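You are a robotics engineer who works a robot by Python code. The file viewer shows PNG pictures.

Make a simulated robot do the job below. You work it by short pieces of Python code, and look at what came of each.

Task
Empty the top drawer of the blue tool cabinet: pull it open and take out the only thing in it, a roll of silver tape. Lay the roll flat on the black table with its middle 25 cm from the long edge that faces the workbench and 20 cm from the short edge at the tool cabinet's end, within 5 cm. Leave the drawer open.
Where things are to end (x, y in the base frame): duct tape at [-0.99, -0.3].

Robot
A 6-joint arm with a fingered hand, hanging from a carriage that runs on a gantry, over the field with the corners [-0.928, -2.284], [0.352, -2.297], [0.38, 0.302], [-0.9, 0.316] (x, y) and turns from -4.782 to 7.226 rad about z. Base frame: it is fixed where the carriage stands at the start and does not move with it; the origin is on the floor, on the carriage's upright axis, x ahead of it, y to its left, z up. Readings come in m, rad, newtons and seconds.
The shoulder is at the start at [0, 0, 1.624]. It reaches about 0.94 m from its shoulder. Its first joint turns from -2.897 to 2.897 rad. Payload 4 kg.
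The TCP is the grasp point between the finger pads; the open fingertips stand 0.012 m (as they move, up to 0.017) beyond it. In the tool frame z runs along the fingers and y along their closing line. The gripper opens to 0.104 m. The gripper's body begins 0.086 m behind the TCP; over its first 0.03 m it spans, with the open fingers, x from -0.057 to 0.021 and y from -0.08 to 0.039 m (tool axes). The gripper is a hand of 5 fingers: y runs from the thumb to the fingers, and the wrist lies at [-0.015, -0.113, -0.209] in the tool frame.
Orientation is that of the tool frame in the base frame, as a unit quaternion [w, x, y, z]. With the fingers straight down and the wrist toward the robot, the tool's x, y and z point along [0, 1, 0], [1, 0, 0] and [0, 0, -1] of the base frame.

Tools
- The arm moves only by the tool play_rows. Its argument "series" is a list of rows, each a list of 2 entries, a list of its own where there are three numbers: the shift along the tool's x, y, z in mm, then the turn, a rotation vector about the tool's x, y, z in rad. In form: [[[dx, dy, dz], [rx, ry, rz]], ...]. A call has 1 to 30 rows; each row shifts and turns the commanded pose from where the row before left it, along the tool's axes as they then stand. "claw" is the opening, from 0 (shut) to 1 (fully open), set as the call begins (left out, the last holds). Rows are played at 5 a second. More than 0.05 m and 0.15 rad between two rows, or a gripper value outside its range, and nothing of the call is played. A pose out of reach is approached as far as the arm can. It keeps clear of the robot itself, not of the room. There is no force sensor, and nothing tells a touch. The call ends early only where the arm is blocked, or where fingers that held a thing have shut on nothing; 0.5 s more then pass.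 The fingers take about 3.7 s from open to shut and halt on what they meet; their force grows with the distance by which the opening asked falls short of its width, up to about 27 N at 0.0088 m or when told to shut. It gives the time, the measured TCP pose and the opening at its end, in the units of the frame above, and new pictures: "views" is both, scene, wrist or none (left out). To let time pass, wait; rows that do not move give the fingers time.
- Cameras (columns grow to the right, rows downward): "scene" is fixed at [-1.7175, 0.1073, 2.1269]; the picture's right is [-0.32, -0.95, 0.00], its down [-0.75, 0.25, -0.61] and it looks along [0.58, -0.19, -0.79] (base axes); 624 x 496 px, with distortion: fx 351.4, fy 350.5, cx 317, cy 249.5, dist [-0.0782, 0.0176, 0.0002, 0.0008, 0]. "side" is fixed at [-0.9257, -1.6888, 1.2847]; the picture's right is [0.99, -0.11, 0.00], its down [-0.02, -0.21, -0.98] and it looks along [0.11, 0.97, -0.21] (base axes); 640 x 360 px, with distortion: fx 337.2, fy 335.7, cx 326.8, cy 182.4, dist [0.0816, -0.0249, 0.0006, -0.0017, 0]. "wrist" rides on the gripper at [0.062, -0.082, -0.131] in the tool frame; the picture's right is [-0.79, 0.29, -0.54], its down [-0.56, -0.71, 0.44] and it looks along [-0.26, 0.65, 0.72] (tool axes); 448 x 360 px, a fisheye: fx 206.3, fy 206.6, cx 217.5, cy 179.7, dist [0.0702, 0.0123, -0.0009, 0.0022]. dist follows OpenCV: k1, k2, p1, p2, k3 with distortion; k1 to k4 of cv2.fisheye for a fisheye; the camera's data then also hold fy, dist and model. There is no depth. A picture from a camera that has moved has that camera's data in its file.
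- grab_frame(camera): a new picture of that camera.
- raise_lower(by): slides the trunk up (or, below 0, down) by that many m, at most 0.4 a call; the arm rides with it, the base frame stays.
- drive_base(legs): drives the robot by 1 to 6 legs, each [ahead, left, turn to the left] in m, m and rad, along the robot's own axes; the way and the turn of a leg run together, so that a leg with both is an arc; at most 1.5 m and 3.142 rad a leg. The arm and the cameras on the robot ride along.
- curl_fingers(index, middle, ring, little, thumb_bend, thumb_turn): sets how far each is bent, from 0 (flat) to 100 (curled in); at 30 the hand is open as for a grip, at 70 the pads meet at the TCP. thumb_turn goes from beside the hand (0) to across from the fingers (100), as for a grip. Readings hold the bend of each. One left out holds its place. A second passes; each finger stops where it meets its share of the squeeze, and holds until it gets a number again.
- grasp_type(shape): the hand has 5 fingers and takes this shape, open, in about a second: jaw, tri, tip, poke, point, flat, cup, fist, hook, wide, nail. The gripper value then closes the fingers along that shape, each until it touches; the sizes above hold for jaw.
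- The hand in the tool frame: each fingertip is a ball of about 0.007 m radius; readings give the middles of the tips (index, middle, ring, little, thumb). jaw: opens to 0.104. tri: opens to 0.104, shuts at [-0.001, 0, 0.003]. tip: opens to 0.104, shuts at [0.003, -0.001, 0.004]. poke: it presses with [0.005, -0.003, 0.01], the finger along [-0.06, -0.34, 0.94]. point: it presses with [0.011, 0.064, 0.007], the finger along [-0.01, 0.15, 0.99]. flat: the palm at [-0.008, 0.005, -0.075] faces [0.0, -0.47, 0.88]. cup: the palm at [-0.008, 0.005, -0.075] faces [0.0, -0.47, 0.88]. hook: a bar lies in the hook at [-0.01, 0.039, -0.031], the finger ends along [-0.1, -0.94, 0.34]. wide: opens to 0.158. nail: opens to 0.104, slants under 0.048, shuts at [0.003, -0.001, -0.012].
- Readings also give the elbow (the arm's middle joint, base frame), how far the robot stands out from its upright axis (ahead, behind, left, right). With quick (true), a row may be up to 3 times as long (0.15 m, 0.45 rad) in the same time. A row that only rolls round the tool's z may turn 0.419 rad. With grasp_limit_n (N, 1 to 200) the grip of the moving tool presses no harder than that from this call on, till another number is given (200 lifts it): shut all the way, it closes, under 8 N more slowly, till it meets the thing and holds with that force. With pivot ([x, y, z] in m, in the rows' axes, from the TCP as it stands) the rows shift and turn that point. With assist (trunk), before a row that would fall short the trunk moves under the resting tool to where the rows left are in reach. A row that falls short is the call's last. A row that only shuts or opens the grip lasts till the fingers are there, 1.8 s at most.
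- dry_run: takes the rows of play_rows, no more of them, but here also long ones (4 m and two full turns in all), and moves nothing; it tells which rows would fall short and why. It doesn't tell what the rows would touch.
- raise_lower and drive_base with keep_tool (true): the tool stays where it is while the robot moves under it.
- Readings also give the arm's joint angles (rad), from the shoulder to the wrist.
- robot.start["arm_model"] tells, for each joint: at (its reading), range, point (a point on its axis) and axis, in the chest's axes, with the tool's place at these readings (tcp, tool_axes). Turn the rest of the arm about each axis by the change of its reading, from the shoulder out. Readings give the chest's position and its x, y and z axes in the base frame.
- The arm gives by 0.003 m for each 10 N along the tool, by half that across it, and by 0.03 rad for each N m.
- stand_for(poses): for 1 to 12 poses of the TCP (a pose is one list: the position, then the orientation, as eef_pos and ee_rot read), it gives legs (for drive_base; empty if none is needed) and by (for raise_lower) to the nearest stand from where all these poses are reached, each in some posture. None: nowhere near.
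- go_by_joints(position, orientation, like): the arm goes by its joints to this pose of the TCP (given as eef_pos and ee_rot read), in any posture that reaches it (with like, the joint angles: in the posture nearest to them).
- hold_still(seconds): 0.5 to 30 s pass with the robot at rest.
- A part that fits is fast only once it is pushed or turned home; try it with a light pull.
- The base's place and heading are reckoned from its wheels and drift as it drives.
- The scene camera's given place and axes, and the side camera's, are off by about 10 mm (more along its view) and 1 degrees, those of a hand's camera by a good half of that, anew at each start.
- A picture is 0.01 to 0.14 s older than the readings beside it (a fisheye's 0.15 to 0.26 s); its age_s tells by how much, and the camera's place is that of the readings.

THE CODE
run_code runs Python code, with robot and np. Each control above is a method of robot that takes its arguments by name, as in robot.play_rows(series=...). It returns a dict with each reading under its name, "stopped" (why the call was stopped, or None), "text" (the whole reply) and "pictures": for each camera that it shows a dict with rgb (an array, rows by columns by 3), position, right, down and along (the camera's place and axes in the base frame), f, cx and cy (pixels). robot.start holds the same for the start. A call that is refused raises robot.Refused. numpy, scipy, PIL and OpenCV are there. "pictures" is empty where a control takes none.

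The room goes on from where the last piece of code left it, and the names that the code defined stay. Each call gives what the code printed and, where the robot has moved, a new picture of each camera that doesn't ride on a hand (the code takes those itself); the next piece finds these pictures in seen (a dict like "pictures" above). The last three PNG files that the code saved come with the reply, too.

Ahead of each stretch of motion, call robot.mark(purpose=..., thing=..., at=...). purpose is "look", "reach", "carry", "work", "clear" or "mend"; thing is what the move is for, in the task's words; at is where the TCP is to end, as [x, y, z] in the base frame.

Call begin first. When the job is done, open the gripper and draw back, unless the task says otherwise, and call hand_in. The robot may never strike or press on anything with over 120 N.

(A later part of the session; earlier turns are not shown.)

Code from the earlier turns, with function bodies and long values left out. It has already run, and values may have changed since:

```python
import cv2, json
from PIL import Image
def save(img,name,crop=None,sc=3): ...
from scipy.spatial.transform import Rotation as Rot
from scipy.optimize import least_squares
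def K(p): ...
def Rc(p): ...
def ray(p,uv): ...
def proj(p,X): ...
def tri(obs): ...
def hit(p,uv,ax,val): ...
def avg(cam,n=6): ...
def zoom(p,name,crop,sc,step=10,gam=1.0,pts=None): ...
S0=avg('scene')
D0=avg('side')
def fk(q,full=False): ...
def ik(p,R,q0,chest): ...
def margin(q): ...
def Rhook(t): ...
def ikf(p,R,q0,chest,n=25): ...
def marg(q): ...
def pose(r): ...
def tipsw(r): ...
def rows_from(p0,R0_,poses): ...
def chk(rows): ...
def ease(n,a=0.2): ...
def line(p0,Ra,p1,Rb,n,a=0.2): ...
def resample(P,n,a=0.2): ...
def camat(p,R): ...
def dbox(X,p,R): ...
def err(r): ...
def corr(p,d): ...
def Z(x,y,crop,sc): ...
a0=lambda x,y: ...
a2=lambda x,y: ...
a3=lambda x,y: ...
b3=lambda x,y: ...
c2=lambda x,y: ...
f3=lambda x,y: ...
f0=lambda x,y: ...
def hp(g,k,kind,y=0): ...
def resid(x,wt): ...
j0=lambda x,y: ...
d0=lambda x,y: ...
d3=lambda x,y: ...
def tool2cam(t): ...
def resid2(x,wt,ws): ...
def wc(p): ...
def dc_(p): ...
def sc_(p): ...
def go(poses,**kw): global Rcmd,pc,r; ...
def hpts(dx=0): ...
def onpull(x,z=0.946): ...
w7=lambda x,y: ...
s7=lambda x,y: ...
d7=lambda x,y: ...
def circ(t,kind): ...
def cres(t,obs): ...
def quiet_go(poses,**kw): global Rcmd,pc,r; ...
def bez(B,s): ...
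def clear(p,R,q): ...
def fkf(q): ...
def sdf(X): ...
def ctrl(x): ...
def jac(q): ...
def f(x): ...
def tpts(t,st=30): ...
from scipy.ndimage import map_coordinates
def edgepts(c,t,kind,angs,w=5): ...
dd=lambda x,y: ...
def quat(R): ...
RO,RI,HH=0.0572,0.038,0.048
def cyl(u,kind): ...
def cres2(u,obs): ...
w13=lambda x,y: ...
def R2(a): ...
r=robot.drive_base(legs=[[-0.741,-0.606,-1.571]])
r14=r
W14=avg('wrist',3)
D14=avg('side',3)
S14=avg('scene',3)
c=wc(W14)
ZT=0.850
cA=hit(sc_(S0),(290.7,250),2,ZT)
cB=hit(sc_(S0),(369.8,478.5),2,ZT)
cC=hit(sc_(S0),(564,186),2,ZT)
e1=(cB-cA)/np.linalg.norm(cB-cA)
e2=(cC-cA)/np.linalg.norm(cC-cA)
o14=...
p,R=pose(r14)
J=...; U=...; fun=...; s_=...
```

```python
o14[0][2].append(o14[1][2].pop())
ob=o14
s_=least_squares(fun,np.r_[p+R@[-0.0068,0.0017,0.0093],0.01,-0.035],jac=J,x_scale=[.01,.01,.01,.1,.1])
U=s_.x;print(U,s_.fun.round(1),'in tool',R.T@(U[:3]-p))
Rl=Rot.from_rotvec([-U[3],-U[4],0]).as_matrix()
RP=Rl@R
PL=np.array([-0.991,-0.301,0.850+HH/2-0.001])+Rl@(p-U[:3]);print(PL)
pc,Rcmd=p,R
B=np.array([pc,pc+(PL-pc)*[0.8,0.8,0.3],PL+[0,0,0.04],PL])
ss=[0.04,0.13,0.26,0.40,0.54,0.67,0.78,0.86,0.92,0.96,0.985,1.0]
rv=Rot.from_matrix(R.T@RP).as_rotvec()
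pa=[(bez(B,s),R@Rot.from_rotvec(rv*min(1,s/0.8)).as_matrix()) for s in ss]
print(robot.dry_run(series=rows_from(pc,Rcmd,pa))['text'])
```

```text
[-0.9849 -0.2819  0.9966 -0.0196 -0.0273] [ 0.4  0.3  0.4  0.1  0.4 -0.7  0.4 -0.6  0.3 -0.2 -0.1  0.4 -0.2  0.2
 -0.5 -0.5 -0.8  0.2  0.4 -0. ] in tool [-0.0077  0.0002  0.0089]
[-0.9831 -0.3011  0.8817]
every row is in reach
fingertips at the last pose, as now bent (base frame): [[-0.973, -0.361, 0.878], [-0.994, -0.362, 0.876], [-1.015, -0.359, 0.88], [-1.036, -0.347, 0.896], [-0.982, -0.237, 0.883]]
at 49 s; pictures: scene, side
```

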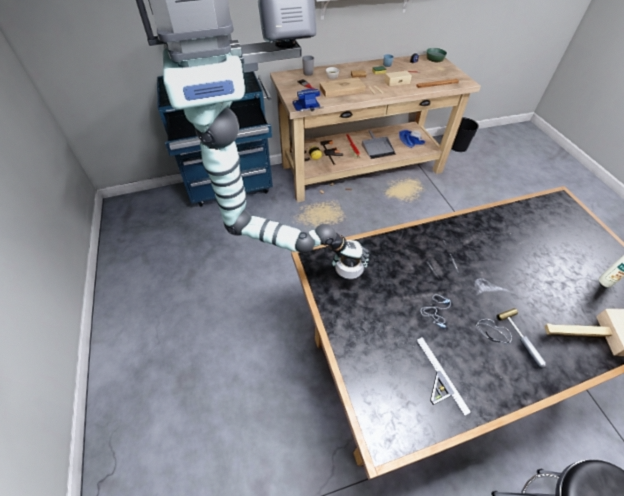

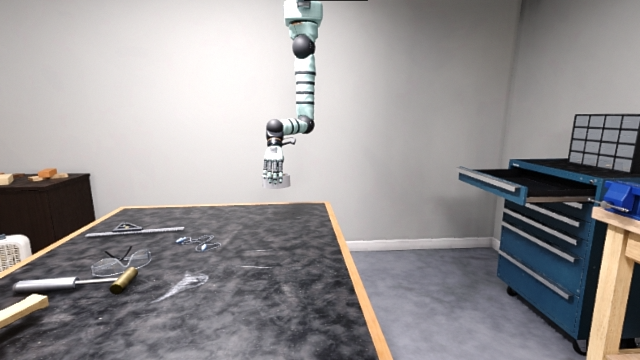

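```python
robot.mark(purpose='carry',thing='roll of silver tape',at=PL.round(3).tolist())
go(pa)
r15=r;W15=avg('wrist',3);D15=avg('side',3);S15=avg('scene',3)
TT=np.array([-0.991,-0.301,0.898,RO,0.04,HH])
zoom(W15,'a.png',(0,0,448,360),3,20,0.8,pts=proj(wc(W15),tpts(TT)))
zoom(D15,'b.png',(235,160,315,235),12,10,0.8)
```

```text
time_s: 52.3
eef_pos: [-0.9826, -0.3018, 0.8829]
ee_rot: [-0.011, 1.0, -0.009, -0.014]
finger_gap: 0.1012
shape: wide
bend: [32.0, 29.0, 31.0, 39.0, 30.0, 97.0]
fingertips: [[0.0109, 0.0583, 0.002], [-0.0096, 0.0615, 0.0035], [-0.0309, 0.0584, 0.0007], [-0.0524, 0.0464, -0.0138], [0.0003, -0.0646, -0.0001]]
joint angles: [0.529, -0.019, 0.0, 1.309, -0.36, -0.691, -0.215]
elbow: [-0.861, 0.0765, 1.2204]
joints allow a turn about the tool's z of: [1.92, -1.222]
trunk travel left (down, up): [-0.545, 0.053]
robot x, y, heading: [-0.8418, 0.1037, -1.586]
stands out: [0.482, 0.097, 0.097, 0.193]
chest position: [-0.8451, 0.1008, 1.5941]
chest axes: [[-0.0104, -0.9999, 0.0001], [0.9999, -0.0104, 0.0], [0.0, 0.0001, 1.0]]
err mm [ 0.5 -0.7  1.2] rot [ 0.0006  0.0005 -0.002 ]
at 52 s; pictures: scene, side, a.png, b.png
```

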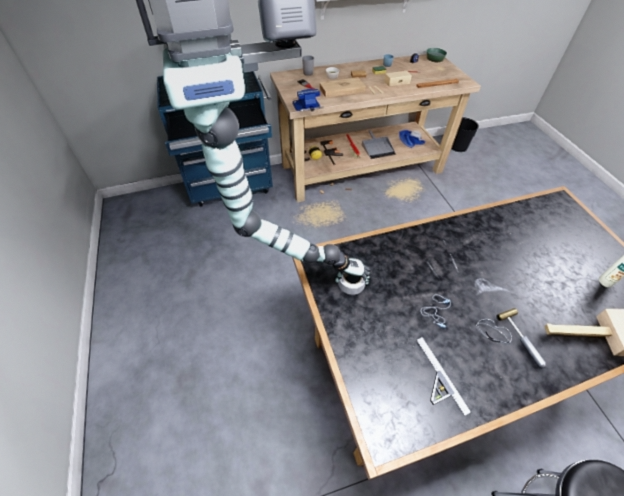

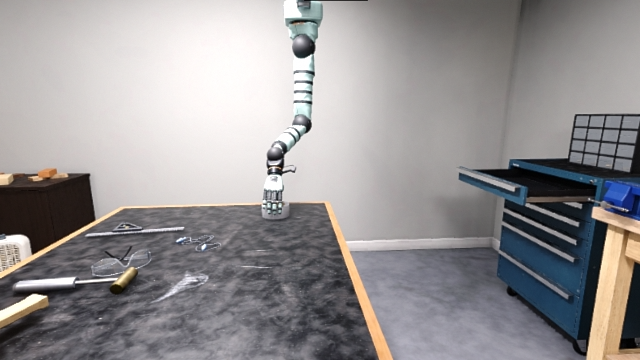

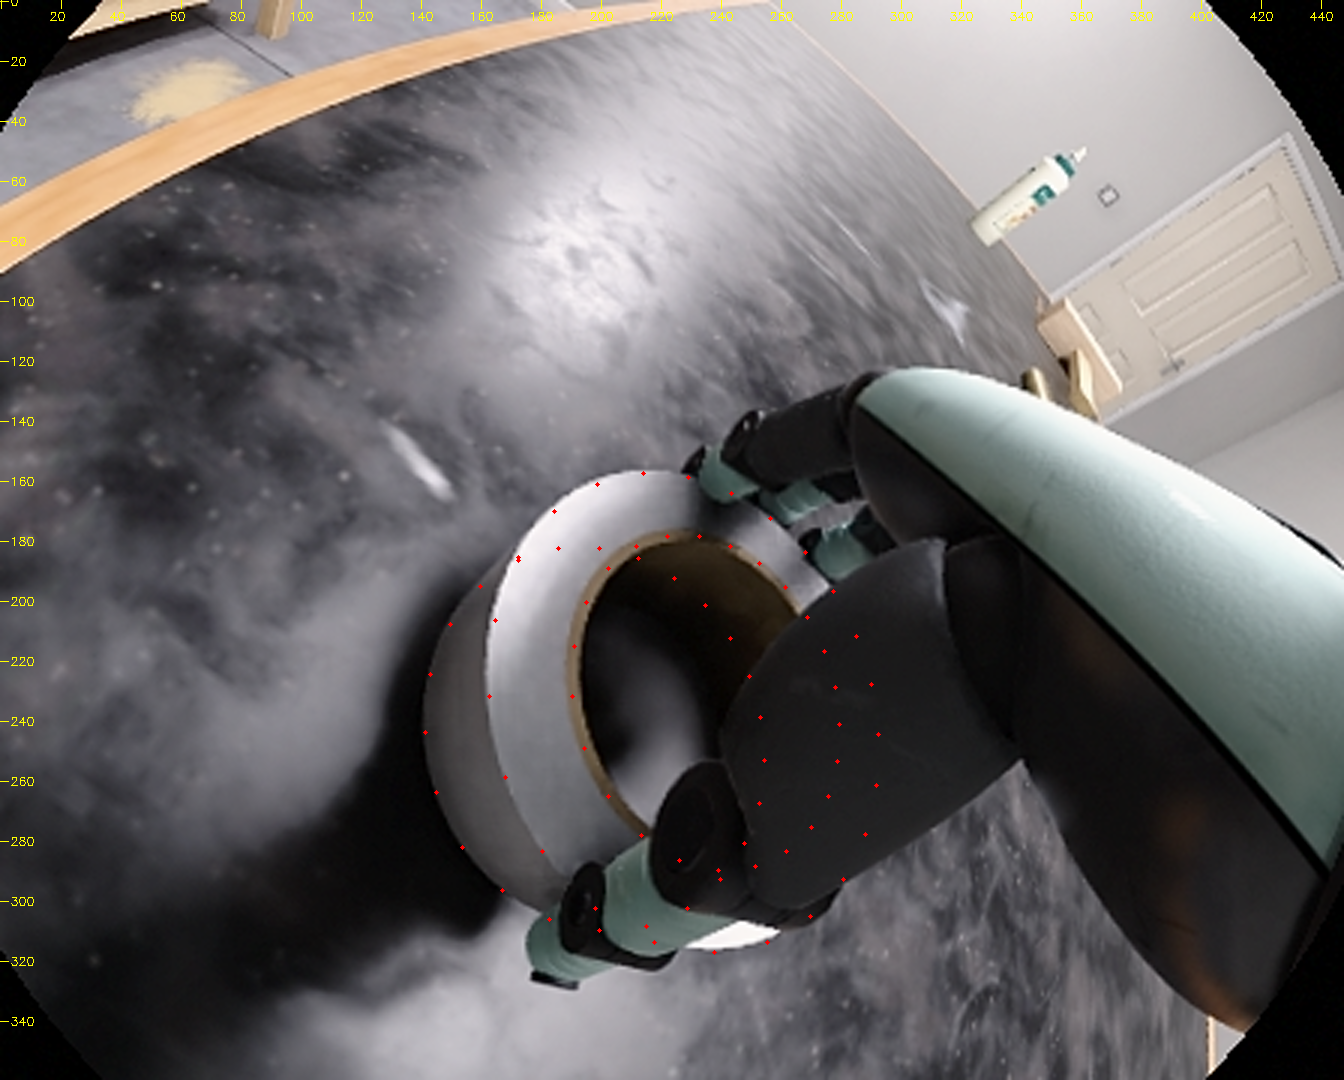

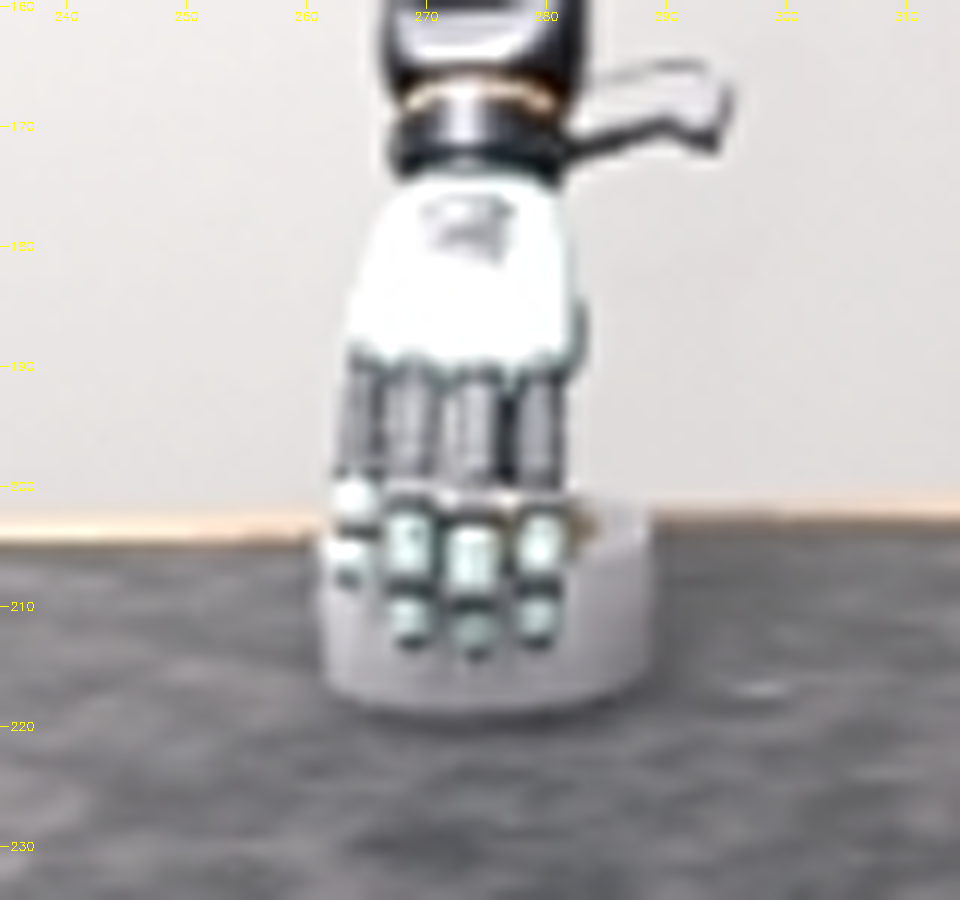

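```python
print(tri([(wc(W14),f3(403,604)),(wc(W15),f3(450,498))]))
g14=cv2.GaussianBlur(W14['rgb'].astype(np.float32).mean(2),(0,0),0.6);g15=cv2.GaussianBlur(W15['rgb'].astype(np.float32).mean(2),(0,0),0.8)
gx,gy=np.meshgrid(np.arange(-0.91,-0.76,0.001),np.arange(-0.45,-0.27,0.001))
for z in np.arange(0.840,0.861,0.002):
    X=np.c_[gx.ravel(),gy.ravel(),np.full(gx.size,z)];im=[]
    for g_,W in ((g14,W14),(g15,W15)):
        uv=proj(wc(W),X);a=map_coordinates(g_,[uv[:,1],uv[:,0]],order=1,mode='nearest').reshape(gx.shape);im.append(a-cv2.GaussianBlur(a,(0,0),6))
    print(round(z,3),round(np.corrcoef(im[0].ravel(),im[1].ravel())[0,1],3))
```

```text
(array([-0.914 , -0.3348,  0.8491]), [array([0.4, 0.2]), array([-0.7, -0.4])])
0.84 0.448
0.842 0.651
0.844 0.747
0.846 0.814
0.848 0.842
0.85 0.795
0.852 0.674
0.854 0.514
0.856 0.352
0.858 0.211
0.86 0.099
at 52 s; pictures: none, as the robot has not moved
```

```python
quiet_go([(PL-[0,0,0.002],RP)])
END=PL+[0.015,0.05,0.17]
robot.mark(purpose='clear',thing='roll of silver tape',at=END.round(3).tolist())
quiet_go([(pc,Rcmd)],claw=0.95);print(r['finger_gap'],r['fingertips'])
assert r['finger_gap']>0.13
B=np.array([pc,pc+[0,0,0.08],pc+[0.003,0.01,0.13],END])
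go([(bez(B,s),RP) for s in ease(10,0.3)])
r16=r;W16=avg('wrist',3);D16=avg('side',3);S16=avg('scene',3)
zoom(W16,'a.png',(0,0,448,360),3,20,0.8,pts=proj(wc(W16),tpts(TT)))
zoom(S16,'b.png',(280,200,460,350),6,10,0.8,pts=proj(sc_(S16),circ(TT,'o')[::45]))
zoom(D16,'c.png',(240,130,640,260),3,20,0.8)
```

```text
53.0 None [-0.9827, -0.3017, 0.8827] [31.0, 29.0, 31.0, 39.0, 30.0, 97.0] [0.529, -0.017, 0.0, 1.309, -0.36, -0.691, -0.215]
err mm [ 0.4 -0.6  3. ] rot [ 0.0026  0.0005 -0.002 ]
55.1 None [-0.9829, -0.3009, 0.879] [14.0, 16.0, 13.0, 1.0, 0.0, 96.0] [0.529, -0.019, 0.0, 1.299, -0.358, -0.675, -0.22]
err mm [ 0.2  0.2 -0.7] rot [-0.0034  0.0005  0.0001]
0.1511 [[0.0144, 0.0825, -0.0139], [-0.0107, 0.0828, -0.0121], [-0.0341, 0.0815, -0.0161], [-0.0591, 0.0746, -0.0343], [0.0, -0.0829, -0.0129]]
time_s: 57.6
eef_pos: [-0.9673, -0.2504, 1.0501]
ee_rot: [-0.009, 1.0, -0.009, -0.015]
finger_gap: 0.1502
shape: wide
bend: [15.0, 16.0, 13.0, 0.0, 0.0, 96.0]
fingertips: [[0.0139, 0.0808, -0.0133], [-0.0107, 0.0828, -0.0121], [-0.0341, 0.0815, -0.0161], [-0.0591, 0.0746, -0.0343], [0.0, -0.0829, -0.0129]]
joint angles: [0.73, -0.145, 0.0, 2.0, -1.052, -1.129, 0.379]
elbow: [-0.8337, 0.1147, 1.2182]
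joints allow a turn about the tool's z of: [0.0, -0.175]
trunk travel left (down, up): [-0.545, 0.053]
robot x, y, heading: [-0.8418, 0.1037, -1.586]
stands out: [0.45, 0.1, 0.1, 0.208]
chest position: [-0.8451, 0.1009, 1.5941]
chest axes: [[-0.0105, -0.9999, 0.0], [0.9999, -0.0105, 0.0], [0.0, 0.0, 1.0]]
err mm [ 0.8  0.7 -1.6] rot [-0.0034  0.0025 -0.0019]
at 58 s; pictures: scene, side, a.png, b.png, c.png
```

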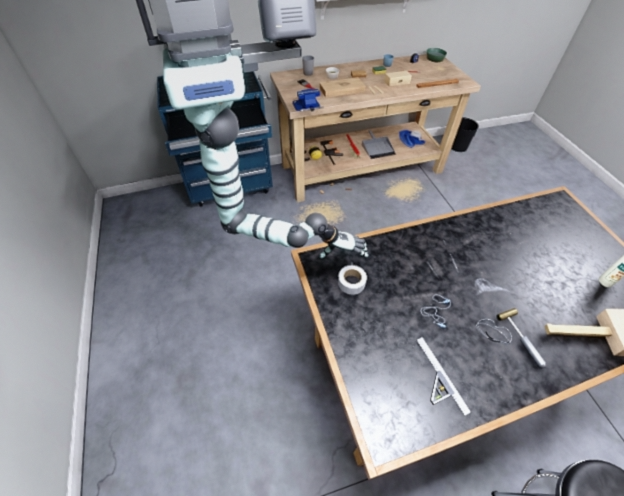

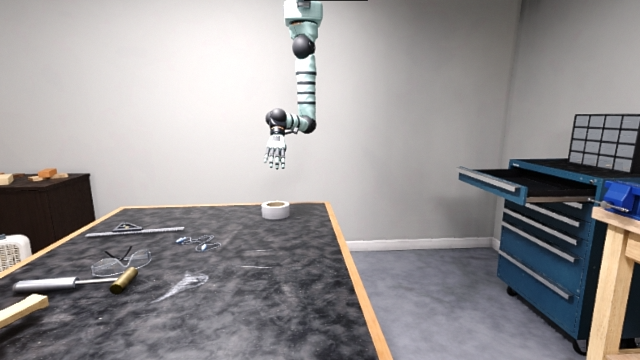

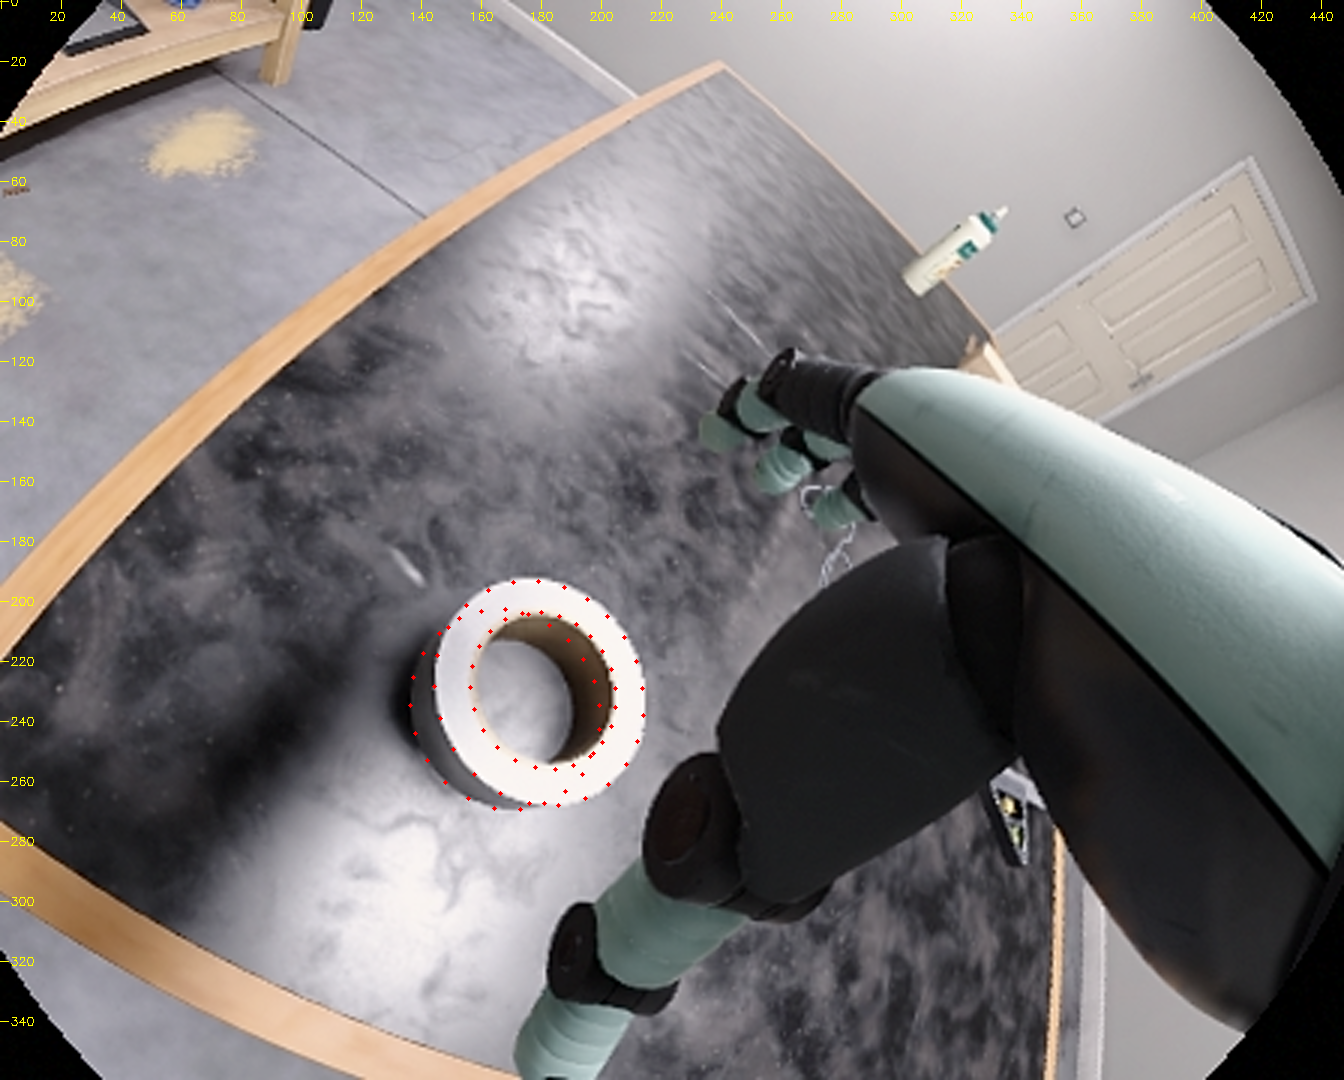

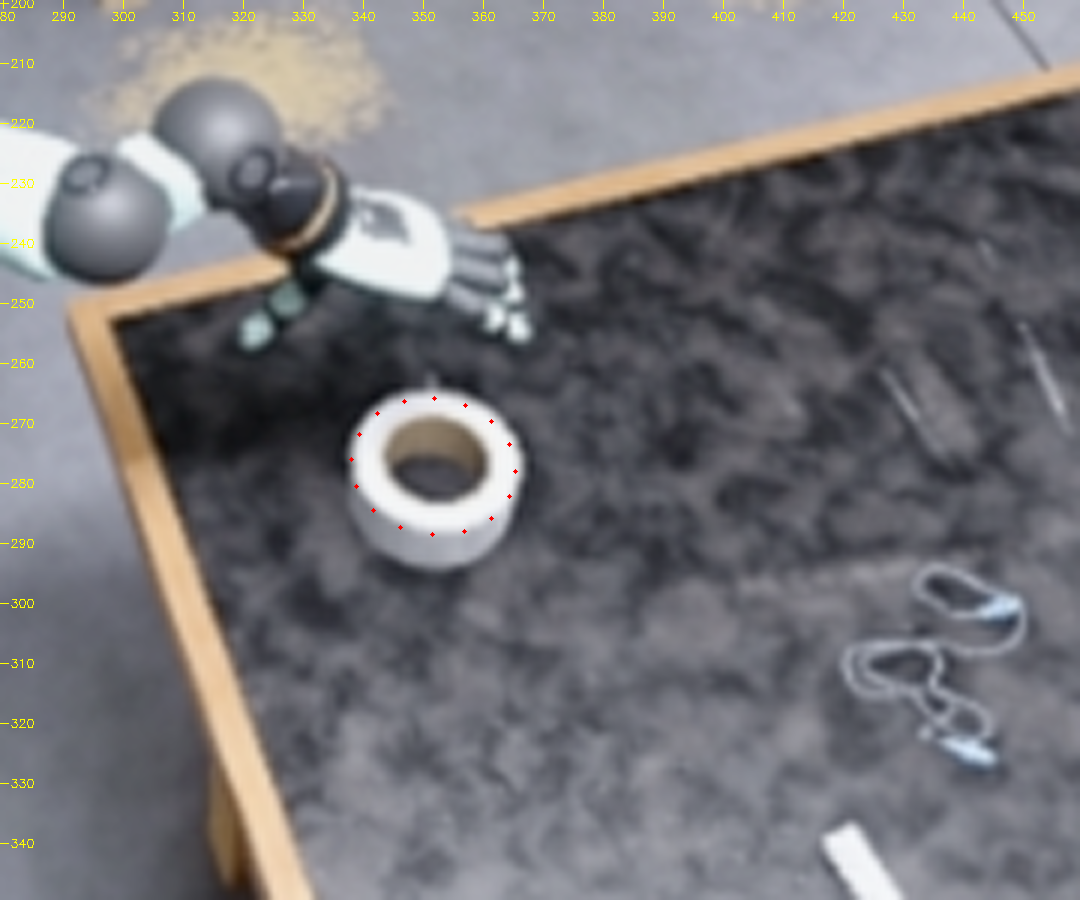

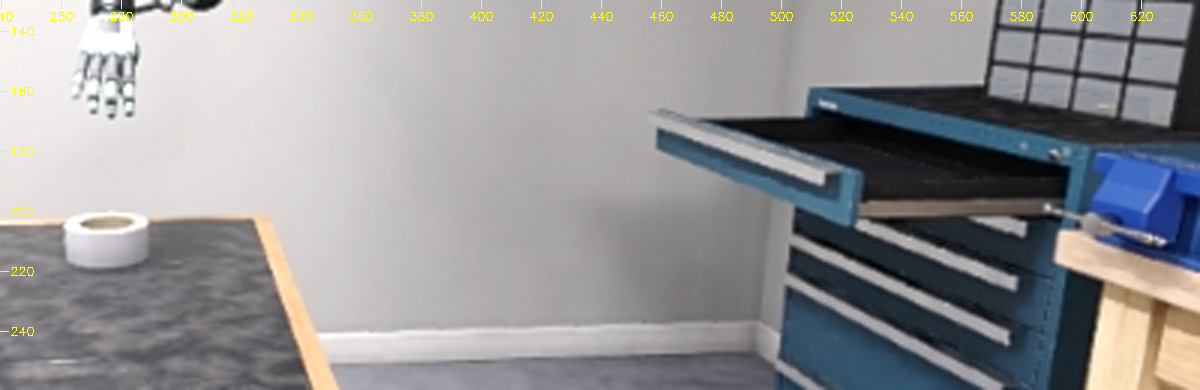

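```python
X=hit(sc_(S16),Z(436,462,(280,200),6),2,0.898);print(X,'from long edge',(X-cA)@e1,'from short edge',(X-cA)@e2)
c=wc(W16);Xw=hit(c,f3(541,692),2,0.898);print(Xw,(Xw-hit(c,f3(2,583),2,0.85))@e1,(Xw-hit(c,f3(200,1002),2,0.85))@e2)
Image.fromarray(np.clip(3*np.abs(S16['rgb'].astype(int)-S0['rgb']),0,255).astype(np.uint8)).save('a.png')
Image.fromarray(np.clip(3*np.abs(D16['rgb'].astype(int)-D0['rgb']),0,255).astype(np.uint8)).save('b.png')
```

```text
[-0.989  -0.3036  0.898 ] from long edge 0.24810333433556228 from short edge 0.20267439968201117
[-0.9887 -0.2977  0.898 ] 0.24826661424794397 0.19724659613294743
at 58 s; pictures: a.png, b.png
```

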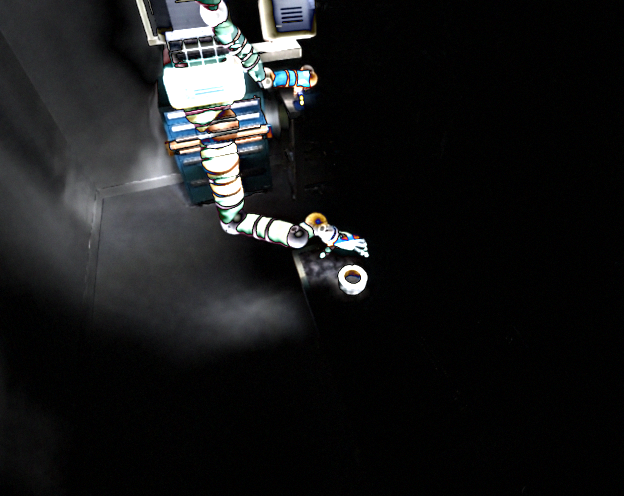

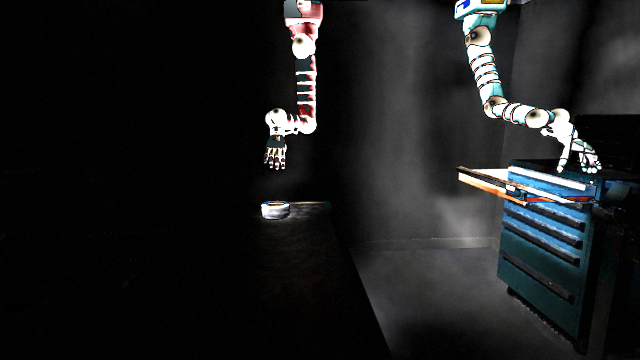

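Request:
hand_in()

```text
Handed in.
```

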